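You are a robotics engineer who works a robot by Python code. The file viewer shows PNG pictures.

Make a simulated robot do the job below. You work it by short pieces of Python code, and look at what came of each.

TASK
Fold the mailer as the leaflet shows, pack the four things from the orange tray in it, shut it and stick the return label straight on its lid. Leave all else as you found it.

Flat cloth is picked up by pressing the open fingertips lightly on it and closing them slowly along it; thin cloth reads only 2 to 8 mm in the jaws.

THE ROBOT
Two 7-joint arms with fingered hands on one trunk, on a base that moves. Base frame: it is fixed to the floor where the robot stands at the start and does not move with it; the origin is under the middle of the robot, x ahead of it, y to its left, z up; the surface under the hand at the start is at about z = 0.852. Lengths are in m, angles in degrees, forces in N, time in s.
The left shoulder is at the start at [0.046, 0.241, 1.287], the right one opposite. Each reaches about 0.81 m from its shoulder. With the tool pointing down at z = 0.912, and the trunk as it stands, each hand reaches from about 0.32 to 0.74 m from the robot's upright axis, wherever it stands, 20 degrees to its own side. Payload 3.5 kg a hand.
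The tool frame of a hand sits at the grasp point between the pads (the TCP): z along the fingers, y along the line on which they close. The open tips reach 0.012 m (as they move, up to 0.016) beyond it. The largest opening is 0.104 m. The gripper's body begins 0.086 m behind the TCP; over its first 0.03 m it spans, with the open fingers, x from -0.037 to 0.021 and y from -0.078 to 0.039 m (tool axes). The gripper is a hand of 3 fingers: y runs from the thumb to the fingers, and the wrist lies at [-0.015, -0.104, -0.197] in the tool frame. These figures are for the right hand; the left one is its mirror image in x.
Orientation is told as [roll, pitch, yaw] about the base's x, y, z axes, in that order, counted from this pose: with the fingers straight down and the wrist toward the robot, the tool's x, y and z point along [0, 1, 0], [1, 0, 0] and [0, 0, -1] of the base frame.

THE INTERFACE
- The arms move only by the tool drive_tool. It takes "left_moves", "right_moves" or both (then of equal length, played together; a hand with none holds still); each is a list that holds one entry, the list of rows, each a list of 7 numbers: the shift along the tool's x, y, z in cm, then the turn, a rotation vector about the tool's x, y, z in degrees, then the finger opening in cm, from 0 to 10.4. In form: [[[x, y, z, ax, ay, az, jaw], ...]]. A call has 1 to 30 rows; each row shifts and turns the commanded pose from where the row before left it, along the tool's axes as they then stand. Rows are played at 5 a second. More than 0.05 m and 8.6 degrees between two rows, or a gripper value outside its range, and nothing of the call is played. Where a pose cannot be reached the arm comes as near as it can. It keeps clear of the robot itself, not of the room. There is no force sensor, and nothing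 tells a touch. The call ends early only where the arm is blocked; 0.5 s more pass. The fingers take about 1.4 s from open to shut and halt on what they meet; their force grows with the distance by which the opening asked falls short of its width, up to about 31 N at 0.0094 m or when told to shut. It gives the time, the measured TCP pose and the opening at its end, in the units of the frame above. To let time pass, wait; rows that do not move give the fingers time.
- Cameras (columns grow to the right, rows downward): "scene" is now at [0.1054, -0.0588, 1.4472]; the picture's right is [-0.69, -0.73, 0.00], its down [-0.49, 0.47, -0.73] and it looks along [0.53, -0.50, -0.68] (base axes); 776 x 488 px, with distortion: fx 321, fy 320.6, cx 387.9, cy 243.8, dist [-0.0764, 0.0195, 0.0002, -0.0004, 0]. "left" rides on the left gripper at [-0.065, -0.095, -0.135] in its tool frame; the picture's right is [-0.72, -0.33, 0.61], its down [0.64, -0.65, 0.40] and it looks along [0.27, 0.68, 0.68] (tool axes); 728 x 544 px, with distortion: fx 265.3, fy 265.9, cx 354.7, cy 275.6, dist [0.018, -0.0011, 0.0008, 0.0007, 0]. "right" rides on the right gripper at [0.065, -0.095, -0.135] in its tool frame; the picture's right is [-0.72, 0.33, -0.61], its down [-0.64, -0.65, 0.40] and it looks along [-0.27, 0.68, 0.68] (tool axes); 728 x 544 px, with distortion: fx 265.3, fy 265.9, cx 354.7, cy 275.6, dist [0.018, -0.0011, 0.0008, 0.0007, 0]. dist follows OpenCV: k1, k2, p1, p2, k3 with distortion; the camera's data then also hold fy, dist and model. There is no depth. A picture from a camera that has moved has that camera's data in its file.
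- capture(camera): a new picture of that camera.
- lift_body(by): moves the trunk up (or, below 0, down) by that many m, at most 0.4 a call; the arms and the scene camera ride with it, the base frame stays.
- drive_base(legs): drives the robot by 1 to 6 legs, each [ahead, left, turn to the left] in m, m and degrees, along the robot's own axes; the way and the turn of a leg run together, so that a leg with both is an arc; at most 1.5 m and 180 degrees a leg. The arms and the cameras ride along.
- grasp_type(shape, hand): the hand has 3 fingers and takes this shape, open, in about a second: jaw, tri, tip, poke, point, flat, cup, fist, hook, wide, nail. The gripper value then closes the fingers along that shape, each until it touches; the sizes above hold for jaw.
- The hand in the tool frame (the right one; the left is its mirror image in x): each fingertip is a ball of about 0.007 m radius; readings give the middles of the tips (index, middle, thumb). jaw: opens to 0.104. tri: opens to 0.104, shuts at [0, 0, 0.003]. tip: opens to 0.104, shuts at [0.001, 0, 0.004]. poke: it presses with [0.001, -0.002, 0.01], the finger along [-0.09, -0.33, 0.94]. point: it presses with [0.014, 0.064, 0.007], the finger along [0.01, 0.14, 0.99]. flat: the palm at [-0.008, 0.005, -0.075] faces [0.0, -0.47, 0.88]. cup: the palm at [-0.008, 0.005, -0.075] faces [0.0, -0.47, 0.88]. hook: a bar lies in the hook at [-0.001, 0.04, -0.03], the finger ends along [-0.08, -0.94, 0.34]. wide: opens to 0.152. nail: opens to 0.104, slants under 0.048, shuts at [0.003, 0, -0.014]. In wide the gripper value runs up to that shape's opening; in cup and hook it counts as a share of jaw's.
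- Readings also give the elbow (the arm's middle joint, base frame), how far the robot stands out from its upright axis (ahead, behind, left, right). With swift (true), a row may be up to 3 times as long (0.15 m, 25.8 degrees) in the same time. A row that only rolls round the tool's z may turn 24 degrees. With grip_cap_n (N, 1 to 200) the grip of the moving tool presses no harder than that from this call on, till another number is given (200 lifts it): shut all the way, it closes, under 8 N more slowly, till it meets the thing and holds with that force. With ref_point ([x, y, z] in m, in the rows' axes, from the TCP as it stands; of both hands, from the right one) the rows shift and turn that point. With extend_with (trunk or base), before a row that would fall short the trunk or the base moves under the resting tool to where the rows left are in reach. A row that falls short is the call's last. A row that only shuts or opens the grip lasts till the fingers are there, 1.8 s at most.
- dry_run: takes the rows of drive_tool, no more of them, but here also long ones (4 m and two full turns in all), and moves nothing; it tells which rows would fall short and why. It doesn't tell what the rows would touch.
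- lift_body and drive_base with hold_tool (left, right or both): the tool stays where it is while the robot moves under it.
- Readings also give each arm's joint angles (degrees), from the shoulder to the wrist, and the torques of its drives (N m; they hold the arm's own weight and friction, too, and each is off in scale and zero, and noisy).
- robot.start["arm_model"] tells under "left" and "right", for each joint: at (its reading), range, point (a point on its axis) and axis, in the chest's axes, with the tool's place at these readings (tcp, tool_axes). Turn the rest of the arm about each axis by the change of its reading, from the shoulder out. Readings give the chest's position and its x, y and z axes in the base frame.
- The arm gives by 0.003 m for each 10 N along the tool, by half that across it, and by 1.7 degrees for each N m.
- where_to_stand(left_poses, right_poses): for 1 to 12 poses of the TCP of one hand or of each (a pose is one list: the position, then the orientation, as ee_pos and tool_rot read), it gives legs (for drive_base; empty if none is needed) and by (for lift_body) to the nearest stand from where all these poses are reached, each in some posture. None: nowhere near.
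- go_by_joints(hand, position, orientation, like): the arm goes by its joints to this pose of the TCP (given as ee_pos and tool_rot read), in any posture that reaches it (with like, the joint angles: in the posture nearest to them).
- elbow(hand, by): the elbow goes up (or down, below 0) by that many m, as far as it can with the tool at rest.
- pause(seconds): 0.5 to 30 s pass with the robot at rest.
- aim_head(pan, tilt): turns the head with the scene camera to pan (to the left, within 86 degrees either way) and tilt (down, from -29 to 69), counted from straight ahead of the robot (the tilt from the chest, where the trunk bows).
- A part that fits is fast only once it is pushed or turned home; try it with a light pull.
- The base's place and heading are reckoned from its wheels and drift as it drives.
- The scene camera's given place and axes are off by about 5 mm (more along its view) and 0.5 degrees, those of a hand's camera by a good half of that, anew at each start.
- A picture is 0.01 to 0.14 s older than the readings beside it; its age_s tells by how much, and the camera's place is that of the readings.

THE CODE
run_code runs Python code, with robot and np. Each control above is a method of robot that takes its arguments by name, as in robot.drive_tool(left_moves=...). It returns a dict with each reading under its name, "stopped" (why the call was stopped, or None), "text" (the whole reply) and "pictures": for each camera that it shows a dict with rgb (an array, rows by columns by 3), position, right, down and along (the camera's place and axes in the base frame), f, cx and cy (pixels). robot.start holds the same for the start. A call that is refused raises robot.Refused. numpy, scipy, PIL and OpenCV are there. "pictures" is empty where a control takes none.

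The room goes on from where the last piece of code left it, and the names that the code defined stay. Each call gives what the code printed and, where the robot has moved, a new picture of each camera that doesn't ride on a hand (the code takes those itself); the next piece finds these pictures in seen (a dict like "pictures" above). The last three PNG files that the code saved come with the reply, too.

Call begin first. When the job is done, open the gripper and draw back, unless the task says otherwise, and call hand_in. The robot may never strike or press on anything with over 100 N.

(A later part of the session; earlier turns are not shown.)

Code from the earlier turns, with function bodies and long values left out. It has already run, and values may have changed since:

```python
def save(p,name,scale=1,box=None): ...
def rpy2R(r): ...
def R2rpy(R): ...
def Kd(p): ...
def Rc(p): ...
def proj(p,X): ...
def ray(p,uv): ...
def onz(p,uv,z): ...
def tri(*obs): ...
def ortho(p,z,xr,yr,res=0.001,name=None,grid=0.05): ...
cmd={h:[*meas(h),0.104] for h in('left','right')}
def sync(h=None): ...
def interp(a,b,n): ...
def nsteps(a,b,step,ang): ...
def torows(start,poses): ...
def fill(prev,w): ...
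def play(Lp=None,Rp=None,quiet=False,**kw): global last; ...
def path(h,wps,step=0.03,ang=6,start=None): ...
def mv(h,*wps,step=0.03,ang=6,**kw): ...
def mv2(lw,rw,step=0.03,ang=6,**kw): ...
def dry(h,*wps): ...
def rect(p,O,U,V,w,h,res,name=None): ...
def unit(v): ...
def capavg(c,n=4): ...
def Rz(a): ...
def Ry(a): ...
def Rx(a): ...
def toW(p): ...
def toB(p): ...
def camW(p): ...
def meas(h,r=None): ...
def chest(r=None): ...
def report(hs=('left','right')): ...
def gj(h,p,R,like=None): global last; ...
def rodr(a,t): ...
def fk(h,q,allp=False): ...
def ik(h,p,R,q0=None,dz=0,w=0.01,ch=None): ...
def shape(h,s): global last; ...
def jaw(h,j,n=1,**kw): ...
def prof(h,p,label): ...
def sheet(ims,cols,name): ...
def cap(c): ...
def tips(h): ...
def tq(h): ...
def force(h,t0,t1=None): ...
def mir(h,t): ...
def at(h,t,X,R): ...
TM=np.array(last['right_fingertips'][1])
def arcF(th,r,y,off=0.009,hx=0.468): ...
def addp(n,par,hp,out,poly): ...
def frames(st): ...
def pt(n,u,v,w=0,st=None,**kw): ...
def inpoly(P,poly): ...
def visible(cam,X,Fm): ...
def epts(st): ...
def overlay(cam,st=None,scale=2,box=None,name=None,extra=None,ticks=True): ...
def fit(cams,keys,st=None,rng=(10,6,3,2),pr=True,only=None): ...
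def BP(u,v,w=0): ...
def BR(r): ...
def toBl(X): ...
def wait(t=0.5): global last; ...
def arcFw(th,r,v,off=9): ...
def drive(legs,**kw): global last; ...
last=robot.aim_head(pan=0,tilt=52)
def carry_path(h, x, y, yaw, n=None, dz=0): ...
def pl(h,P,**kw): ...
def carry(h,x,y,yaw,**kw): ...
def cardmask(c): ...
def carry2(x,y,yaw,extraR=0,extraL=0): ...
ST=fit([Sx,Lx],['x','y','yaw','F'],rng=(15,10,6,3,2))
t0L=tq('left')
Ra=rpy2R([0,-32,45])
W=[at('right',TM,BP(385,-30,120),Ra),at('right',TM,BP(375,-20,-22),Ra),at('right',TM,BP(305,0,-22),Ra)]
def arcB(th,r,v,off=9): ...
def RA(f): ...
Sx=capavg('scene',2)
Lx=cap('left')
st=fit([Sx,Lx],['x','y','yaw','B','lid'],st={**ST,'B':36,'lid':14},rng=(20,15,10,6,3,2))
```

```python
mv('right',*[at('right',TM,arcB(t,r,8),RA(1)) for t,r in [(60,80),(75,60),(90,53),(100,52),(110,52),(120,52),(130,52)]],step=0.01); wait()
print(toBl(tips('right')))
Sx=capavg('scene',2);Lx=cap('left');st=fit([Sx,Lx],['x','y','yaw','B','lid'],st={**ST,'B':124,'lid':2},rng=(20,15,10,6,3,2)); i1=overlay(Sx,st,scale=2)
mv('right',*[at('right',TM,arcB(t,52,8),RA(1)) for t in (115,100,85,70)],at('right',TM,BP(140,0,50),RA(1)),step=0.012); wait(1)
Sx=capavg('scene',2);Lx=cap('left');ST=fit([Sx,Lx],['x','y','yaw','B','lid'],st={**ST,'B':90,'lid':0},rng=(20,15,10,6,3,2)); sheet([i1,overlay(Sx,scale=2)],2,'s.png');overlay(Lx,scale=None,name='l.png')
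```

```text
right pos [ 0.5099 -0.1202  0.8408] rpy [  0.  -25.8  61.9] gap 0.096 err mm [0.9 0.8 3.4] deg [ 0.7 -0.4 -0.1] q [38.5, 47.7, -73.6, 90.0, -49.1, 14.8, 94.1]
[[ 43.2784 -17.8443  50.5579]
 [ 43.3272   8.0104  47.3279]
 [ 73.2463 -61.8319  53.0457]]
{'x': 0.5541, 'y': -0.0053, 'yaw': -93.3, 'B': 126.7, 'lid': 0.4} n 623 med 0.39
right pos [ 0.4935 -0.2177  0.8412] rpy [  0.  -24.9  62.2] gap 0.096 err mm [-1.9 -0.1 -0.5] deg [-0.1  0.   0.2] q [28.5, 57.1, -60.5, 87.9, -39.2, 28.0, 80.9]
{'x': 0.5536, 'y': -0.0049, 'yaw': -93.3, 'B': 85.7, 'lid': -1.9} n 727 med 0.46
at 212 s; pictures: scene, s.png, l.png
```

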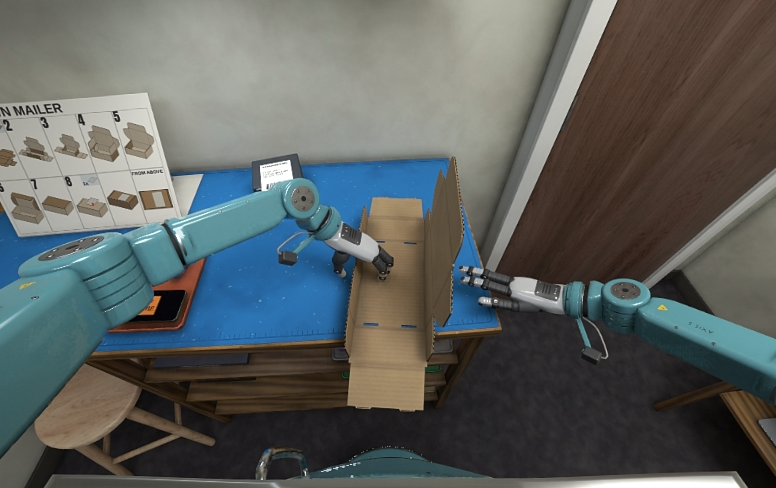

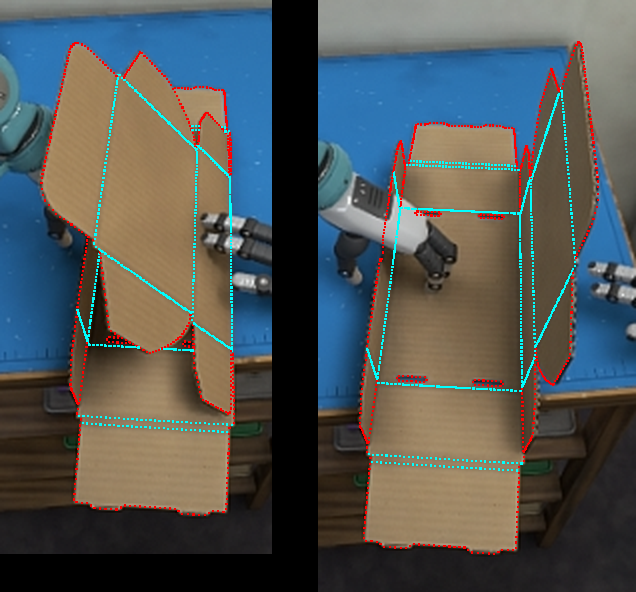

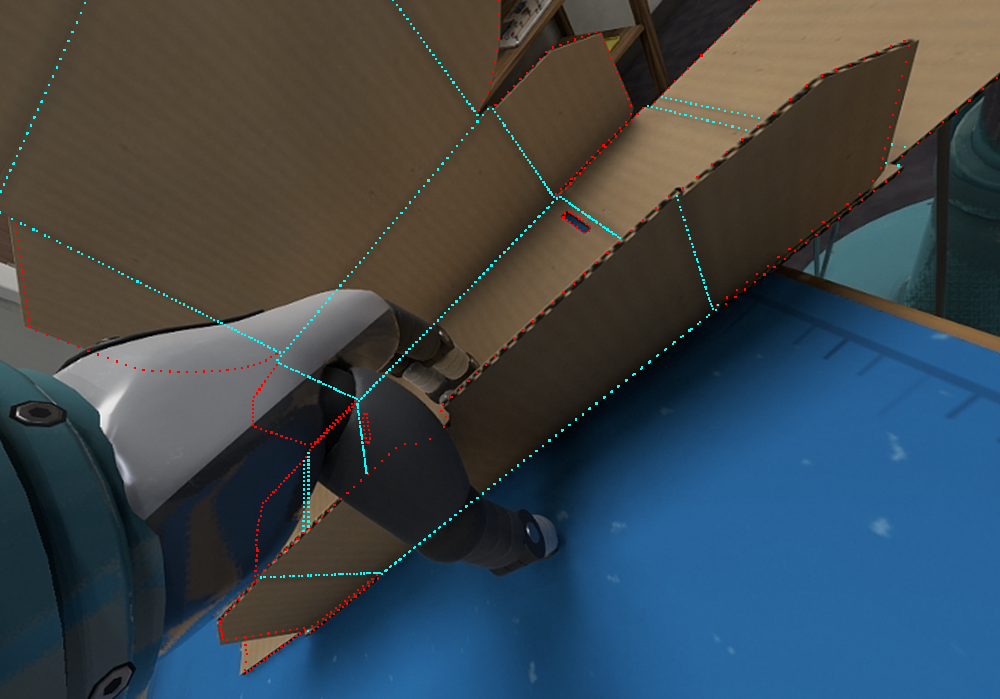

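```python
mv('right',*[at('right',TM,arcB(t,52,8),RA(1)) for t in (80,95,110,120,128,134)],step=0.012,quiet=True); wait()
mv('right',*[at('right',TM,arcB(t,52,8),RA(1)) for t in (120,105,90,75)],at('right',TM,BP(140,0,50),RA(1)),step=0.012,quiet=True); wait(1)
Sx=capavg('scene',2);Lx=cap('left');ST=fit([Sx,Lx],['x','y','yaw','B','lid','F'],st={**ST,'B':89},rng=(10,6,3,2))
mv('right',at('right',TM,[0.52,-0.30,1.02],[0,-20,45]),quiet=True)
mv('left',(BP(-66,0,25),),(BP(-70,0,38),BR([0,0,0])),step=0.01,quiet=True)
jaw('left',0.0,grip_cap_n=25); wait(); print(toBl(tips('left')))
carry('left',0.55,-0.02,-45)
Sx=capavg('scene',2);Lx=cap('left');overlay(Sx,scale=None,name='s.png')
```

```text
{'x': 0.5536, 'y': -0.0052, 'yaw': -93.3, 'B': 94.9, 'lid': -3.1, 'F': 86.7} n 728 med 0.46
left pos [0.5571 0.065  0.8935] rpy [  0.1   0.  -93.3] gap 0.0014 err mm [-0.5  0.3  0.5] deg [-0.  -0.1 -0. ] q [65.1, 25.1, -79.5, 70.9, 98.1, -57.0, -60.3]
[[-65.4476  -7.4008  35.6883]
 [-63.5397   8.7986  35.5166]
 [-77.245   -2.0963  36.3976]]
left pos [0.4997 0.0296 0.8926] rpy [  0.1  -0.1 -45. ] gap 0.001 err mm [-0.8  0.1 -0.4] deg [-0.  -0.1  0. ] q [54.8, 31.1, -80.6, 106.1, 34.8, -55.7, 34.3]
at 230 s; pictures: scene, s.png
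```

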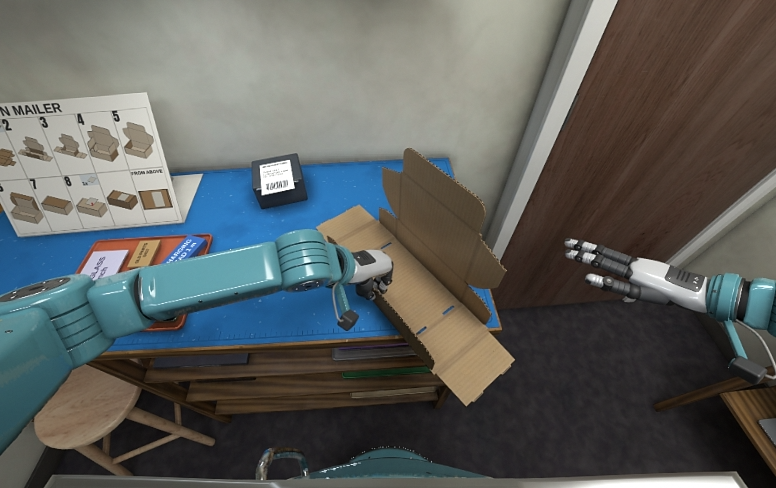

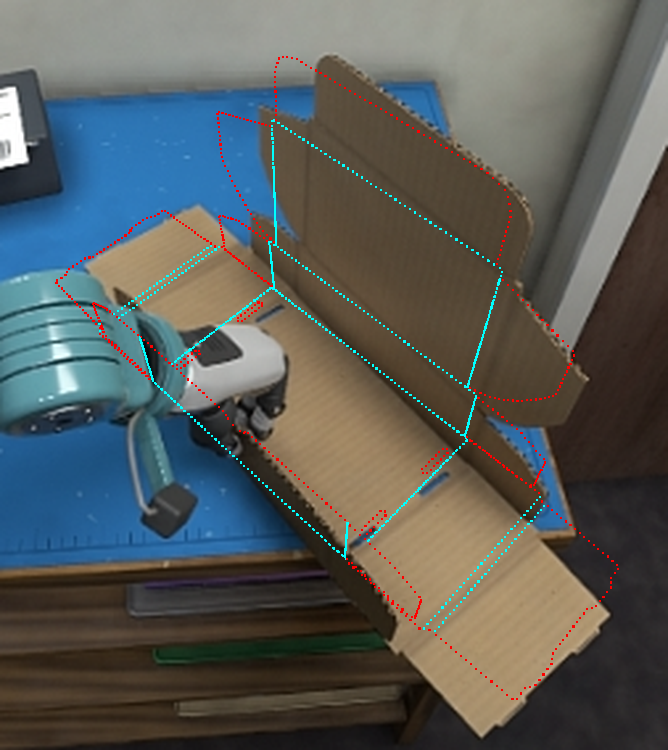

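```python
carry('left',0.535,-0.02,12)
jaw('left',0.04,grip_cap_n=200,quiet=True)
mv('left',(cmd['left'][0]+[0,0,0.09],),([0.47,0.20,1.0],[0,0,-55],0.05),quiet=True); wait()
def look(keys,guess={},rng=(15,10,6,3,2),cams=('scene','left','right'),show=True,commit=True,fitcams=None):
    global ST,CC
    CC={c:capavg(c,2) for c in cams}
    st=fit([CC[c] for c in (fitcams or cams)],keys,st={**ST,**guess},rng=rng) if keys else {**ST,**guess}
    if commit: ST=st
    if show:
        for c in cams: overlay(CC[c],st,scale=None,name=c+'.png')
    return st
look(['x','y','yaw','B','lid','F'],dict(yaw=3,x=0.536,y=-0.03),rng=(20,15,10,6,3,2))
```

```text
left pos [ 0.4661 -0.0347  0.8935] rpy [ 0.  -0.1 12.1] gap 0.0011 err mm [-0.4 -0.1  0.5] deg [ 0.  -0.1  0.1] q [41.3, 3.2, -76.0, 99.0, -0.3, -103.1, 85.5]
{'x': 0.5355, 'y': -0.0287, 'yaw': 4.2, 'B': 89.1, 'lid': 0.0, 'F': 89.4} n 1664 med 0.5
at 239 s; pictures: scene, scene.png, left.png, right.png
```

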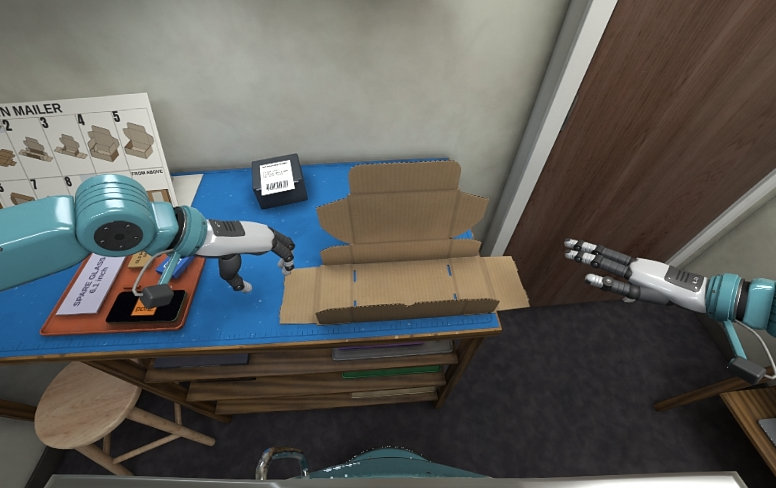

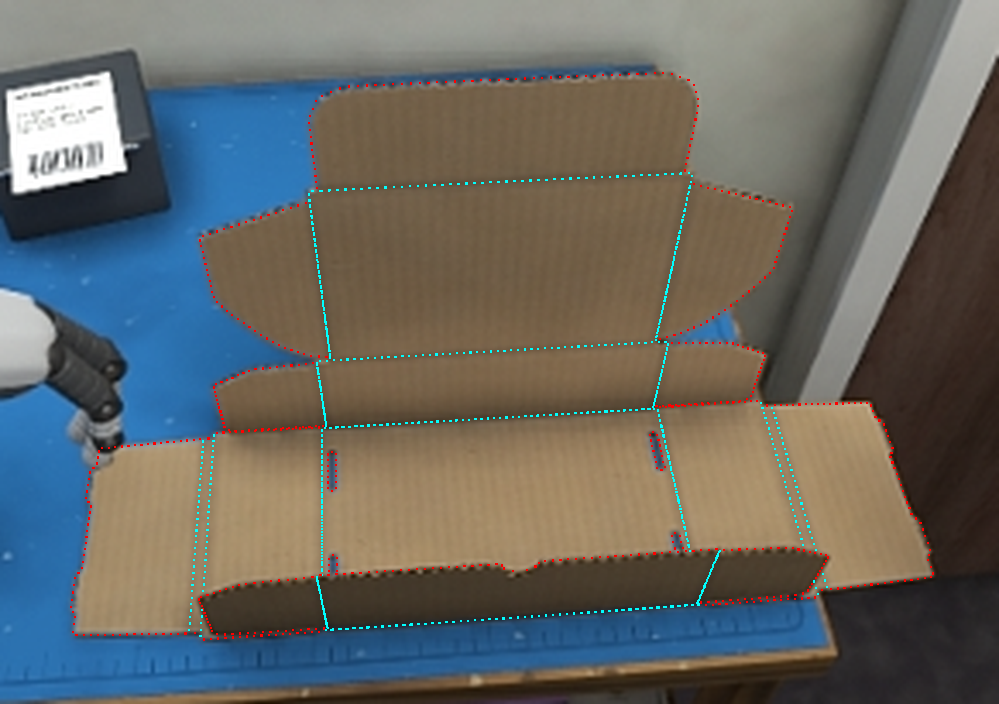

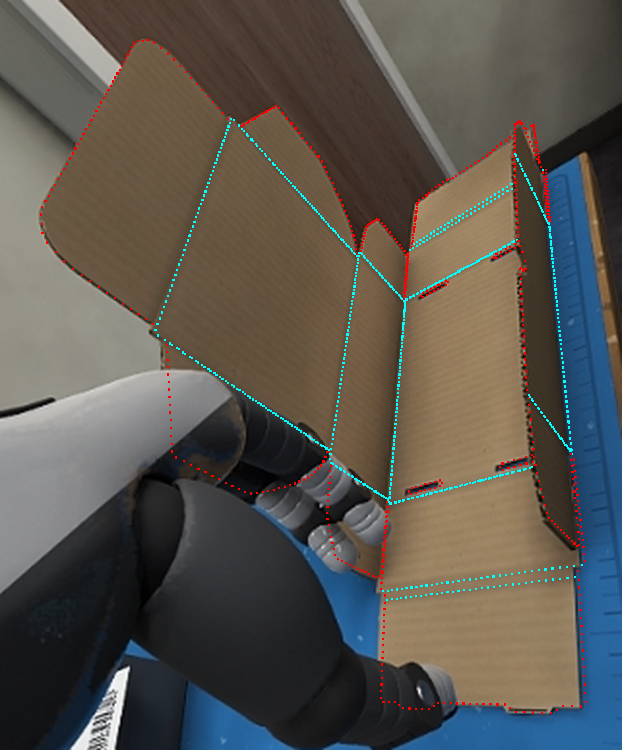

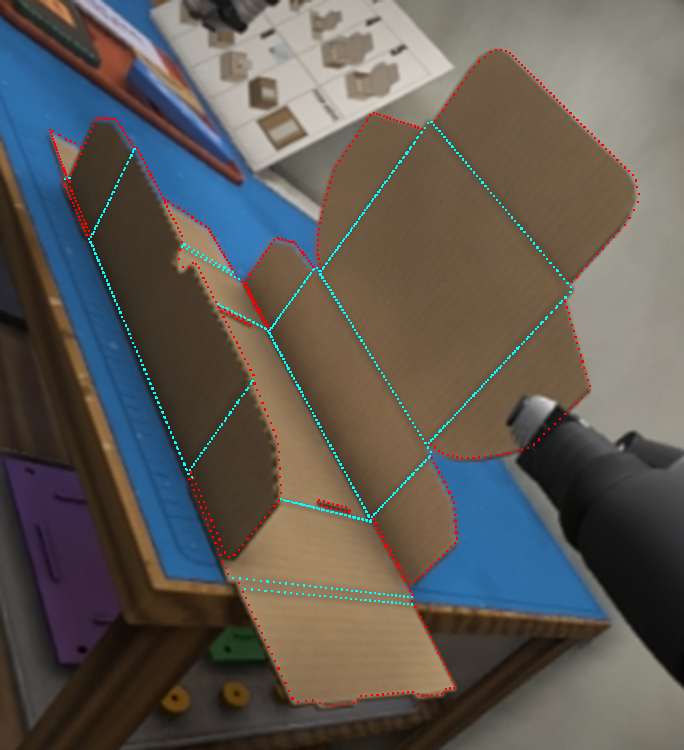

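```python
def hold(h,u,v,ryaw,j=0.06,pitch=0,roll=0,up=110,depth=6):
    R=BR([roll,pitch,ryaw]); mv(h,(BP(u,v,up),R,j),(BP(u,v,25),),quiet=True); wait(); t0=tq(h)
    mv(h,(BP(u,v,depth),),step=0.008,quiet=True); wait(); print('hold',force(h,t0).round(1),toBl(tips(h)).round(0).tolist())
mv('left',(BP(-20,120,130),BR([0,0,-75])),quiet=True)
hold('left',-5,35,-80)
shape('right','point'); wait(1); TP=np.array(last['right_fingertips'][0]); print(TP)
def earP(fb,s,phi,r=48,h=33,off=9):
    t=np.radians(phi); return BP(fb*(69.3-r*np.sin(t)+off*np.cos(t)),s*(105.3+r*np.cos(t)+off*np.sin(t)),h)
Re=BR([0,-20,70])
for w in [at('right',TP,earP(-1,-1,-15),Re),at('right',TP,earP(-1,-1,128),BR([0,-20,85])),at('right',TP,earP(1,-1,-15),BR([0,-20,92]))]: print(ik('right',*w))
mv('right',at('right',TP,earP(-1,-1,-15)+[-0.005,-0.01,0.08],Re),at('right',TP,earP(-1,-1,-15),Re))
mv('right',*[at('right',TP,earP(-1,-1,f),BR([0,-20,70+15*f/128])) for f in (0,15,30,45,60,75,90,105,118,128)],step=0.012); wait()
print(toBl(tips('right')))
st=look(['eFR','F'],dict(eFR=120),commit=False,cams=('scene','left'),show=False); i1=overlay(CC['scene'],st,scale=2.5)
mv('right',at('right',TP,earP(-1,-1,100),BR([0,-20,85])),at('right',TP,BP(-20,-150,33),BR([0,-20,85])),step=0.012,quiet=True); wait(1)
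look(['x','y','yaw','eFR','F','B'],dict(eFR=88)); sheet([i1,overlay(CC['scene'],scale=2.5)],2,'scene.png')
```

```text
hold [-2.6  2.6 15.1] [[-6.0, -3.0, 8.0], [11.0, -1.0, 9.0], [-13.0, 72.0, 8.0]]
right point [[0.0143, 0.0645, 0.0006], [-0.0088, -0.0073, -0.0553], [0.0196, 0.033, -0.0269]] 0.0002
[ 0.0133  0.0633 -0.0003]
(array([ 14.,  57., -35.,  93., 115., -49., -85.]), np.float64(0.0), np.float64(0.0), array([ 0.17, -0.48,  1.11]))
(array([ 37.,  34., -40.,  68., 104., -70., -89.]), np.float64(0.0), np.float64(0.0), array([ 0.28, -0.4 ,  1.08]))
(array([  67.,   19.,  -78.,   11.,  136.,  -78., -119.]), np.float64(31.0), np.float64(9.8), array([ 0.38, -0.31,  1.16]))
right pos [ 0.4522 -0.2472  0.8687] rpy [ -0.1 -19.9  74.4] gap 0.0958 err mm [-0.8 -2.1  2.6] deg [-0.1 -0.1  0.1] q [18.2, 60.3, -42.1, 93.3, -59.0, 45.8, 92.4]
right pos [ 0.5275 -0.1725  0.8664] rpy [ -0.4 -20.   89.6] gap 0.0958 err mm [-0.7  0.2  0.3] deg [-0.  -0.4  0.2] q [41.2, 38.7, -51.2, 68.9, -66.9, 64.7, 89.6]
[[ -27.9531  -82.845    32.6414]
 [ -11.7975 -169.8718   62.5867]
 [ -35.4107 -122.6109   46.8707]]
{'eFR': 128.8, 'F': 88.3} n 773 med 0.5
{'x': 0.535, 'y': -0.0287, 'yaw': 4.4, 'eFR': 89.5, 'F': 87.6, 'B': 90.0} n 1146 med 0.49
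at 255 s; pictures: scene, left.png, right.png, scene.png
```

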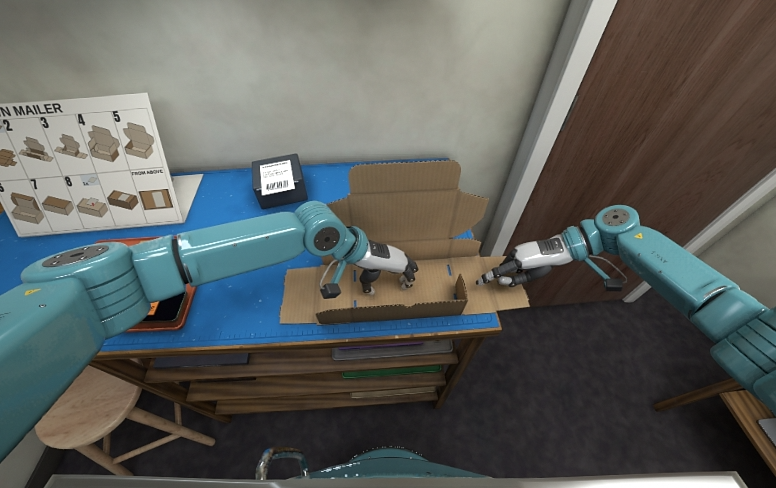

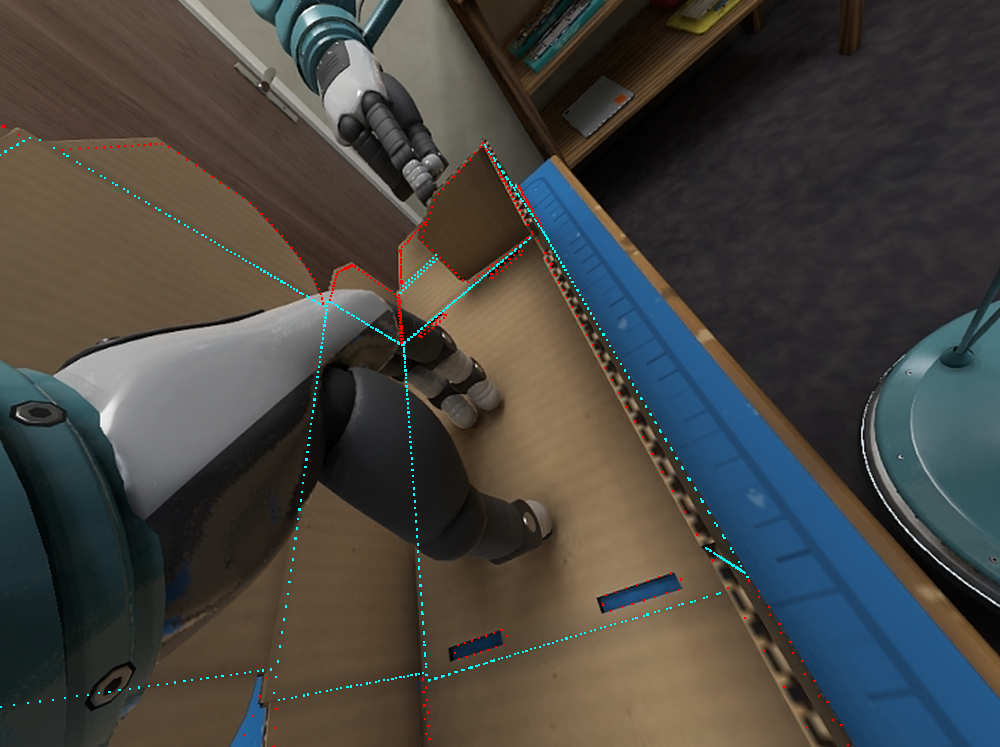

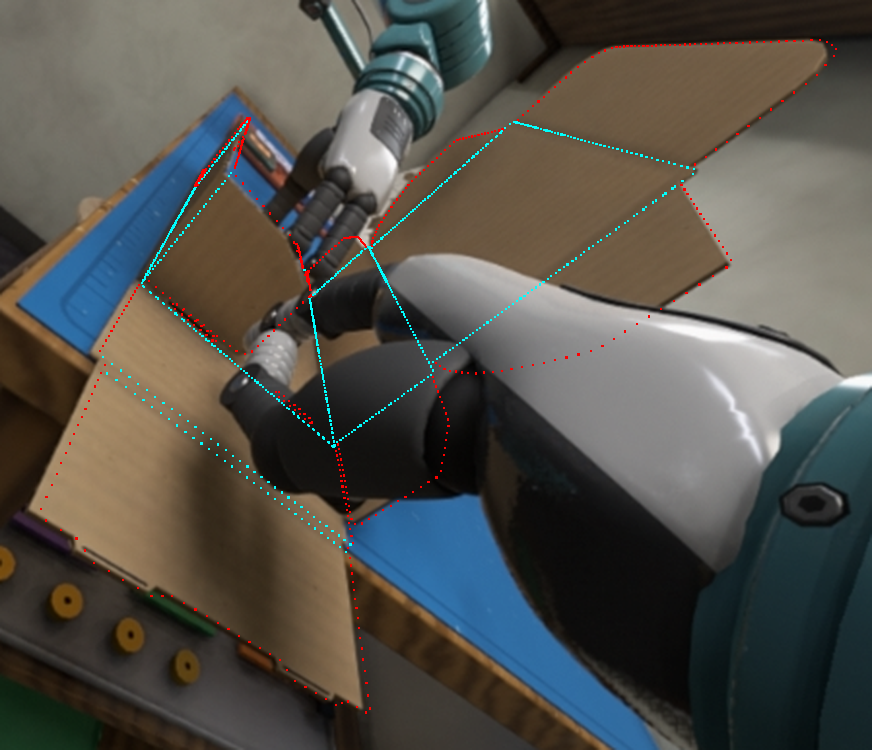

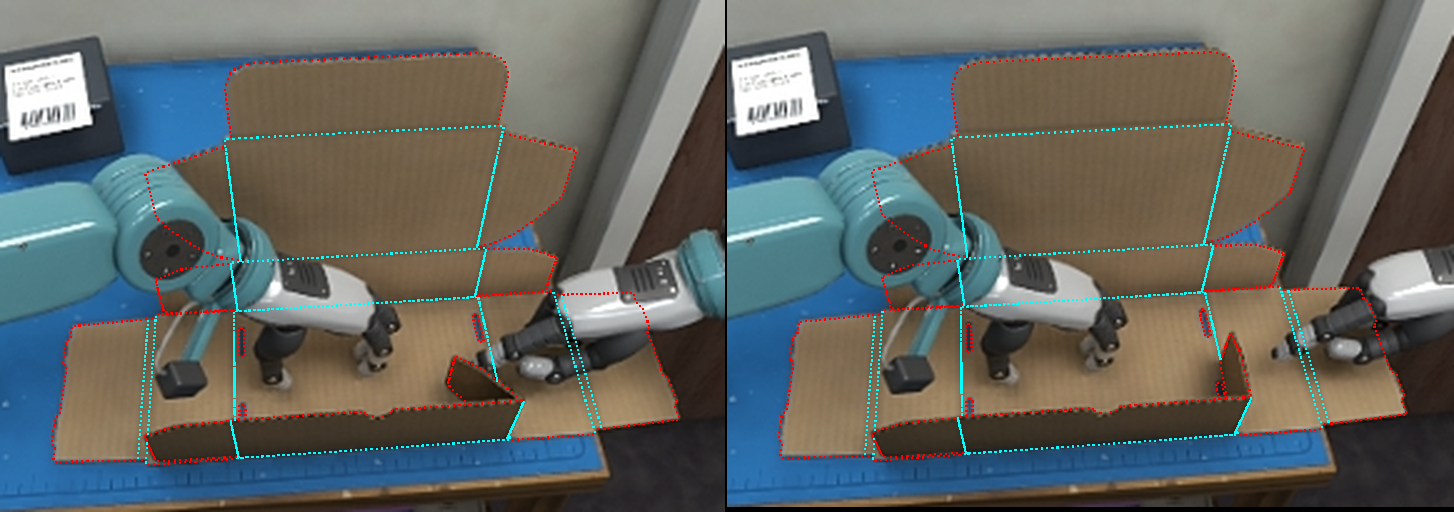

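```python
Re=BR([0,-5,82])
W=[at('right',TP,BP(20,-205,40),Re),at('right',TP,BP(90,-205,35),Re),at('right',TP,BP(90,-157,33),Re)]+[at('right',TP,earP(1,-1,f,r=50),Re) for f in (0,15,30,45,60,75,90,105,118,128)]
for w in W[1:3]: print(ik('right',*w))
r=dry('right',*W)
assert 'every row' in r['text']
mv('right',*W[:3],step=0.02)
mv('right',*W[3:],step=0.012); wait()
st=look(['eBR','B'],dict(eBR=125),commit=False,cams=('scene','left'),show=False); i1=overlay(CC['scene'],st,scale=2.5)
mv('right',at('right',TP,earP(1,-1,100),Re),at('right',TP,BP(15,-160,35),Re),step=0.012,quiet=True); wait(1)
look(['x','y','yaw','eFR','eBR','F','B'],dict(eBR=88)); sheet([i1,overlay(CC['scene'],scale=2.5)],2,'scene.png')
```

```text
(array([  69.,   21.,  -61.,   11.,  108.,  -78., -109.]), np.float64(10.6), np.float64(3.4), array([ 0.39, -0.33,  1.18]))
(array([  69.,   17.,  -59.,   11.,  106.,  -77., -106.]), np.float64(4.2), np.float64(1.3), array([ 0.39, -0.3 ,  1.18]))
right hand would fall short: row 2, 3 (row 2: the arm is stretched; short by 0.024 m and 0.0 degrees; another posture of the arm reaches the last pose; with extend_with the robot looks for a place from which the rows are in reach)
right fingertips at the last pose, as now bent (base frame): [[0.188, -0.71, 0.889], [0.167, -0.786, 0.94], [0.165, -0.738, 0.913]]
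Traceback (most recent call last):
  File "code40", line 6, in <module>
    assert 'every row' in r['text']
           ^^^^^^^^^^^^^^^^^^^^^^^^
AssertionError
at 255 s; pictures: scene
```

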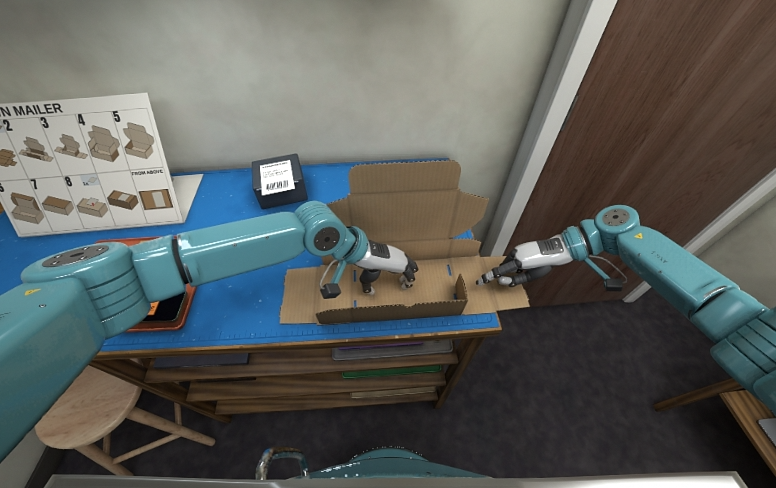

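```python
mv('left',(BP(-5,35,35),),quiet=True)
def lift(by,**kw):
    global last
    last=robot.lift_body(by=by,**kw); print(last['stopped'],chest()[0],chest()[1][:,0],last['trunk travel left (down, up)']); sync()
lift(-0.07,hold_tool='both')
drive([[0.03,0,0]],hold_tool='both')
report()
look(['x','y','yaw','eFR','F','B'],show=False)
for c in CC.values(): fit([c],['x','y','yaw'],rng=(6,3,2))
```

```text
None [0.1144 0.0011 1.2199] [ 0.9931  0.0014 -0.1171] [-0.312, 0.442]
None [0.1014 0.0006 0.    ] 0.40000000000000213 [0.487, 0.24, 0.43, 0.548]
left pos [0.526  0.0072 0.8894] rpy [  0.3   0.2 -75.9] gap 0.0577 err mm [0. 0. 0.] deg [0. 0. 0.] q [71.8, 30.7, -84.3, 105.6, 68.8, -51.9, -2.3]
right pos [ 0.5383 -0.2382  0.8677] rpy [ -0.3 -19.8  89.6] gap 0.0 err mm [0. 0. 0.] deg [0. 0. 0.] q [39.6, 54.9, -44.6, 85.6, -61.3, 68.3, 94.7]
{'x': 0.5352, 'y': -0.0284, 'yaw': 4.3, 'eFR': 89.7, 'F': 88.0, 'B': 89.8} n 1230 med 0.5
{'x': 0.5356, 'y': -0.0291, 'yaw': 4.3} n 506 med 0.44
{'x': 0.5359, 'y': -0.0277, 'yaw': 4.5} n 321 med 0.5
{'x': 0.5337, 'y': -0.0291, 'yaw': 4.2} n 425 med 0.5
at 259 s; pictures: scene
```

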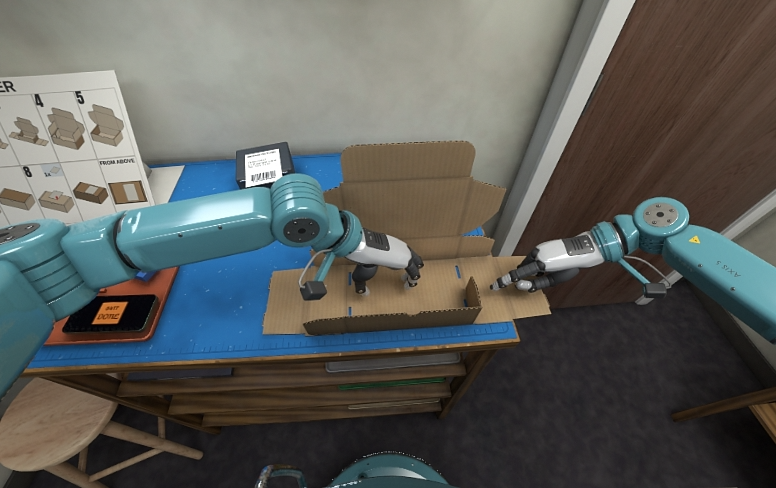

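```python
hold('left',-5,35,-80,up=35)
Re=BR([0,-8,84])
W=[at('right',TP,BP(20,-200,40),Re),at('right',TP,BP(90,-200,35),Re),at('right',TP,BP(90,-157,33),Re)]+[at('right',TP,earP(1,-1,f,r=50),Re) for f in (0,15,30,45,60,75,90,105,118,128)]
r=dry('right',*W)
assert 'every row' in r['text']
mv('right',*W[:3],step=0.02)
mv('right',*W[3:],step=0.012); wait()
st=look(['eBR','B'],dict(eBR=125),commit=False,cams=('scene','left'),show=False); i1=overlay(CC['scene'],st,scale=2.2)
mv('right',at('right',TP,earP(1,-1,100),Re),at('right',TP,BP(15,-160,35),Re),step=0.012,quiet=True); wait(1)
look(['x','y','yaw','eFR','eBR','F','B'],dict(eBR=88)); sheet([i1,overlay(CC['scene'],scale=2.2)],2,'scene.png')
```

```text
hold [-0.5  2.3 14.8] [[-6.0, -6.0, 8.0], [11.0, -2.0, 8.0], [-12.0, 70.0, 9.0]]
every row is in reach
right fingertips at the last pose, as now bent (base frame): [[0.188, -0.711, 0.888], [0.169, -0.789, 0.934], [0.166, -0.74, 0.91]]
right pos [ 0.649  -0.2428  0.8785] rpy [-0.2 -8.2 88.4] gap 0.0 err mm [ 0.8 -1.6 -0.4] deg [ 0.2 -0.2  0. ] q [62.2, 37.3, -52.3, 56.7, -75.5, 78.5, 96.8]
right pos [ 0.5782 -0.172   0.8785] rpy [ 0.1 -8.2 88.3] gap 0.0 err mm [ 1.1 -1.  -0.4] deg [ 0.2  0.1 -0. ] q [53.2, 44.9, -54.3, 87.8, -79.9, 66.6, 116.8]
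{'eBR': 127.5, 'B': 90.9} n 745 med 0.5
{'x': 0.5351, 'y': -0.0293, 'yaw': 4.3, 'eFR': 89.0, 'eBR': 86.1, 'F': 88.1, 'B': 89.5} n 1226 med 0.49
at 273 s; pictures: scene, left.png, right.png, scene.png
```

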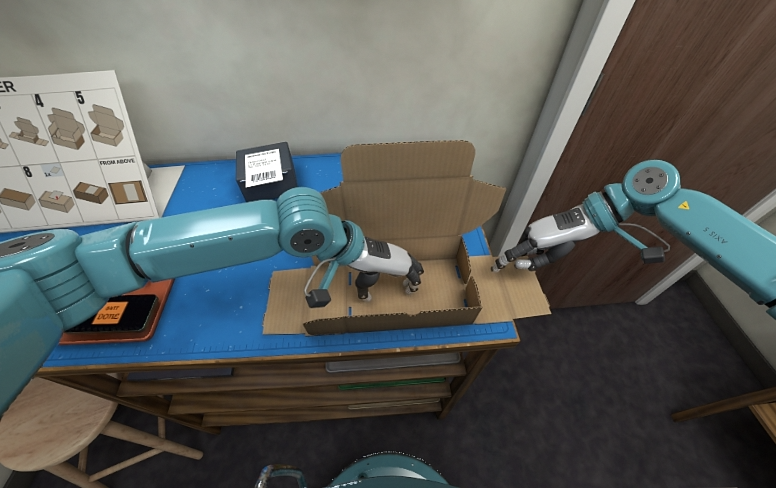

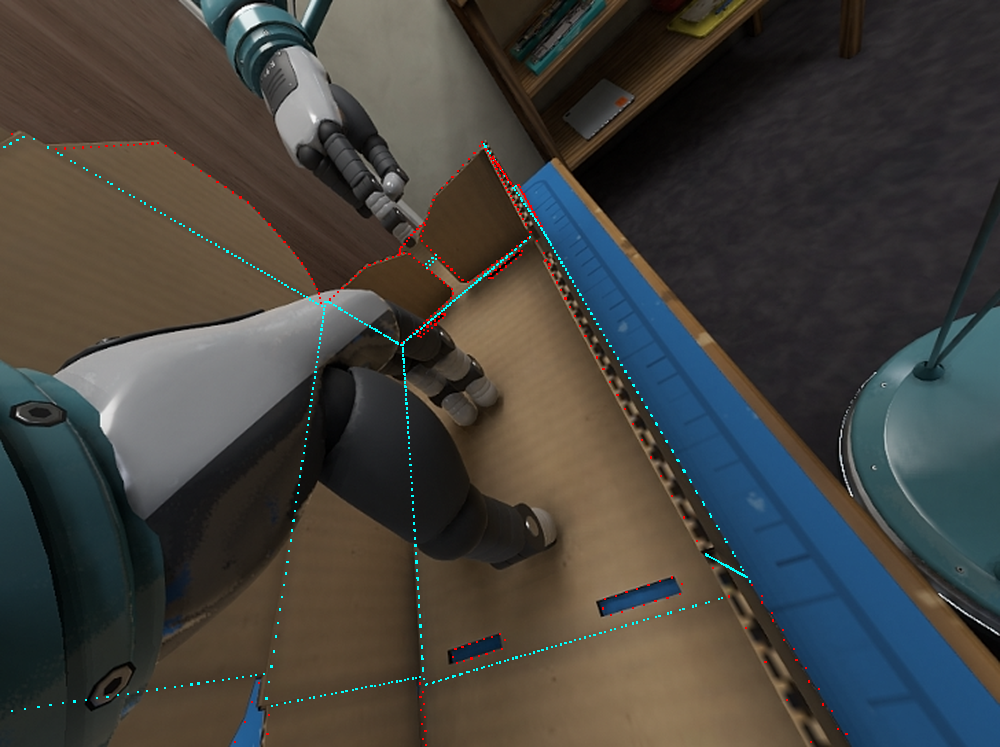

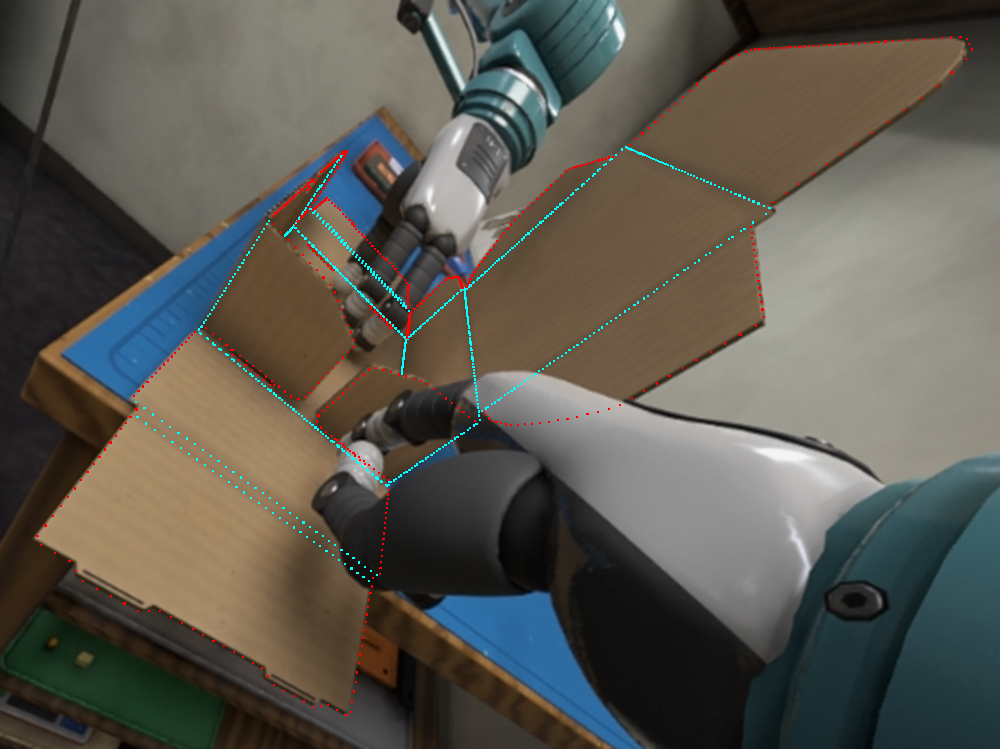

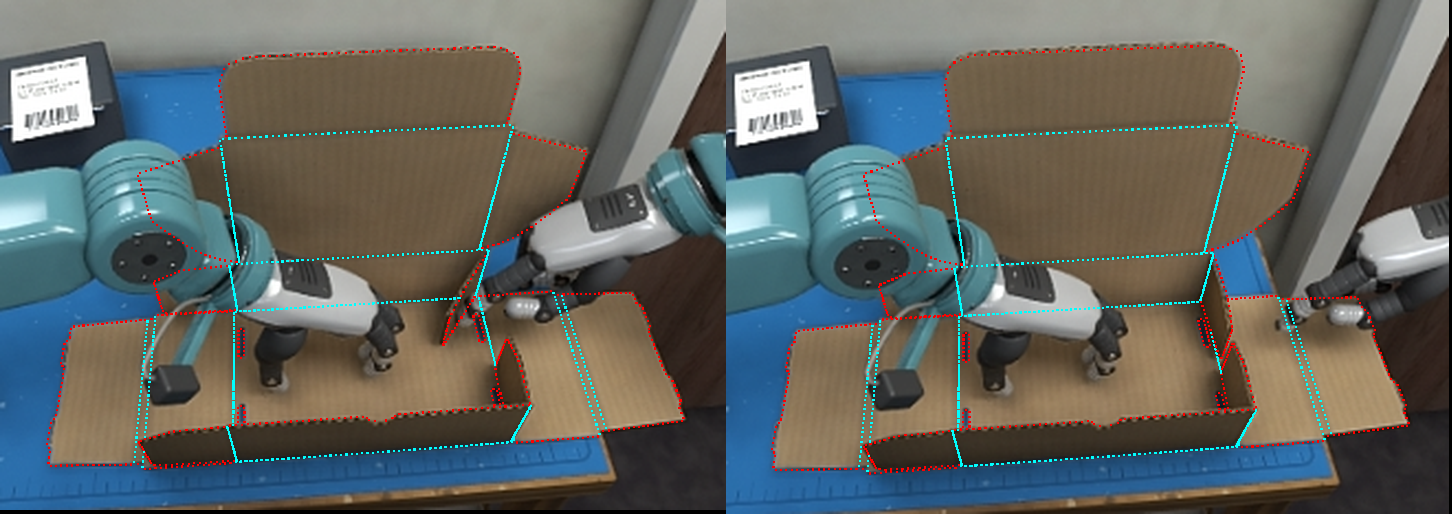

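```python
mv2([(BP(-5,35,115),),(BP(-40,230,130),BR([0,-10,-70]))],[(cmd['right'][0]+[0,0,0.05],),(BP(-5,-200,140),BR([0,0,80]))],quiet=True)
shape('right','jaw'); shape('left','point')
hold('right',-5,-35,80,up=120)
wait(); TPL=mir('left',last['left_fingertips'][0]); print(TPL)
Re=BR([0,-15,-70])
W=[at('left',TPL,earP(-1,1,-15)+[-0.005,0.01,0.08],Re),at('left',TPL,earP(-1,1,-15),Re)]+[at('left',TPL,earP(-1,1,f),BR([0,-15,-70-15*f/128])) for f in (0,15,30,45,60,75,90,105,118,128)]
r=dry('left',*W); assert 'every row' in r['text']
mv('left',*W[:2]); mv('left',*W[2:],step=0.012); wait()
mv('left',at('left',TPL,earP(-1,1,100),BR([0,-15,-85])),at('left',TPL,BP(-20,160,35),BR([0,-15,-85])),step=0.012,quiet=True)
Re=BR([0,-8,-84])
W=[at('left',TPL,BP(20,200,40),Re),at('left',TPL,BP(90,200,35),Re),at('left',TPL,BP(90,157,33),Re)]+[at('left',TPL,earP(1,1,f,r=50),Re) for f in (0,15,30,45,60,75,90,105,118,129)]
r=dry('left',*W); assert 'every row' in r['text']
mv('left',*W[:3],step=0.02); mv('left',*W[3:],step=0.012); wait()
mv('left',at('left',TPL,earP(1,1,100),Re),at('left',TPL,BP(15,160,35),Re),step=0.012,quiet=True); wait(1)
look(['x','y','yaw','eFR','eBR','eFL','eBL','F','B'],dict(eBL=88,eFL=88))
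```

```text
right jaw [[0.0054, 0.056, 0.0039], [-0.0101, 0.0503, 0.004], [0.001, -0.0547, 0.0031]] 0.0934
left point [[-0.0135, 0.0675, -0.0019], [0.0082, -0.0083, -0.0516], [-0.0187, 0.033, -0.0281]] 0.0
hold [-1.5 -3.3 15.1] [[-4.0, 2.0, 8.0], [13.0, -1.0, 7.0], [-11.0, -72.0, 9.0]]
[ 0.0141  0.0626 -0.0001]
every row is in reach
left fingertips at the last pose, as now bent (base frame): [[0.211, -0.542, 0.887], [0.261, -0.471, 0.924], [0.222, -0.504, 0.905]]
left pos [0.4185 0.1721 0.8703] rpy [ -0.3 -15.  -65.4] gap 0.0 err mm [-3.2 -1.6 -1.4] deg [-0.1  0.3  0.2] q [51.6, 77.4, -85.7, 132.8, 64.5, -17.0, -12.0]
left pos [0.5075 0.1122 0.87  ] rpy [ -0.2 -15.3 -80.5] gap 0.096 err mm [ 0.3 -1.1 -1.7] deg [-0.3  0.1  0.2] q [63.2, 55.4, -83.9, 109.5, 102.4, -32.4, -48.6]
every row is in reach
left fingertips at the last pose, as now bent (base frame): [[0.257, -0.564, 0.887], [0.303, -0.498, 0.934], [0.265, -0.529, 0.909]]
left pos [0.614  0.1966 0.8782] rpy [ -0.1  -8.1 -79.7] gap 0.0961 err mm [-1.9 -0.8 -1. ] deg [-0.1  0.1 -0. ] q [69.1, 48.6, -77.5, 81.0, 114.6, -52.9, -65.6]
left pos [0.5537 0.1175 0.8776] rpy [  0.   -8.1 -79.9] gap 0.0 err mm [-2.8  0.9 -1.6] deg [-0.1 -0.  -0.2] q [69.7, 48.5, -83.7, 100.5, 98.9, -41.6, -42.3]
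{'x': 0.5359, 'y': -0.029, 'yaw': 4.1, 'eFR': 87.5, 'eBR': 86.7, 'eFL': 88.8, 'eBL': 87.5, 'F': 87.4, 'B': 89.0} n 1181 med 0.49
at 303 s; pictures: scene, scene.png, left.png, right.png
```

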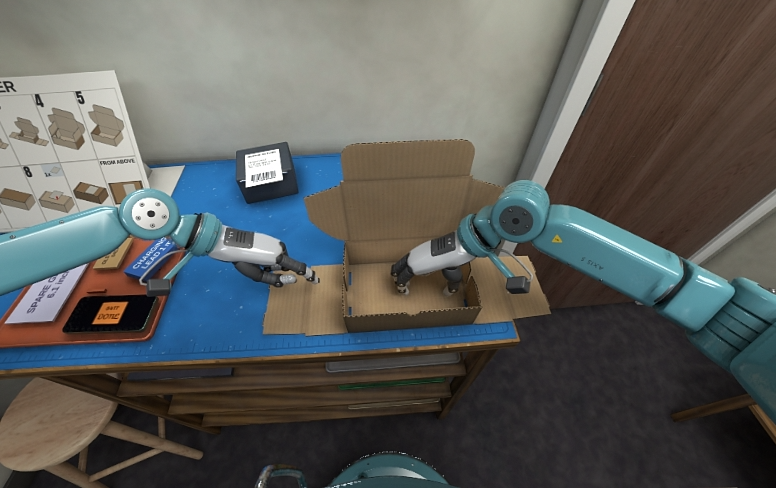

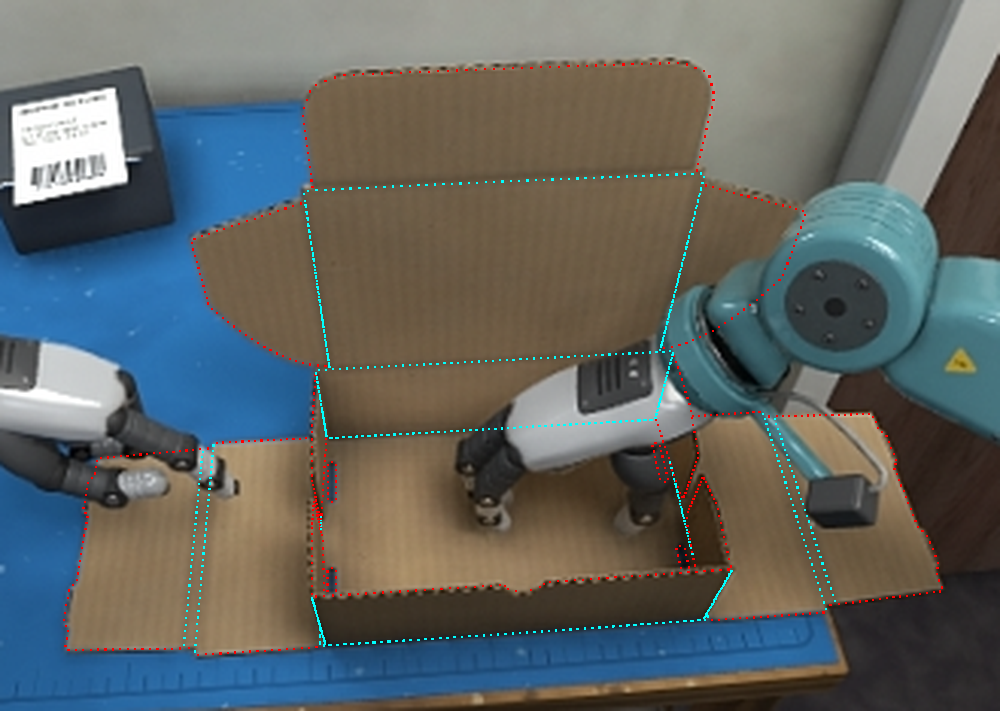

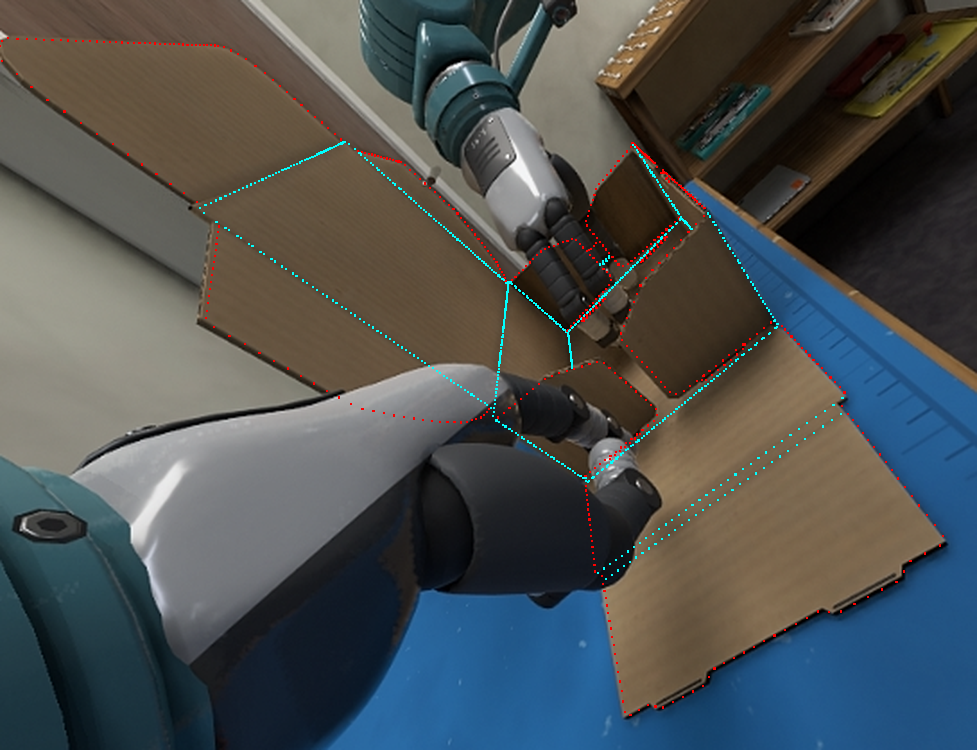

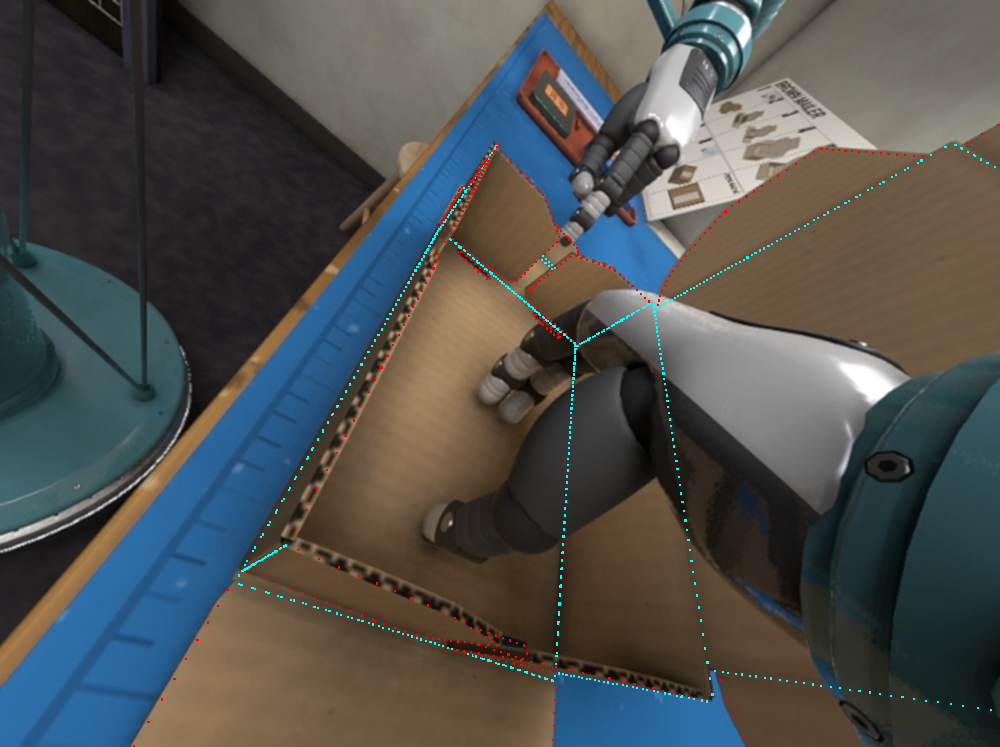

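```python
mv('left',(cmd['left'][0]+[-0.03,0.05,0.10],),quiet=True)
Rp=BR(Ry(6)@rpy2R([0,0,86]))
mv('right',(BP(-5,-35,22),),(BP(-30,0,22),Rp),step=0.015,quiet=True)
mv('right',(BP(-58-72,0,22),Rp),step=0.008); 
mv('right',(cmd['right'][0]+[0.03,0,0],),step=0.015,quiet=True); wait()
look(['x','y','yaw','F','B'],dict(x=ST['x']-0.07,y=ST['y']-0.005),rng=(20,15,10,6,3,2))
```

```text
right pos [ 0.408  -0.037   0.8787] rpy [ 5.7  0.2 89.9] gap 0.0596 err mm [1.8 1.3 1.7] deg [ 0.2 -0.3 -0.2] q [51.0, 37.9, -69.1, 122.8, -110.1, 65.5, 165.4]
{'x': 0.4698, 'y': -0.0335, 'yaw': 4.0, 'F': 81.9, 'B': 88.2} n 1068 med 0.5
at 310 s; pictures: scene, scene.png, left.png, right.png
```

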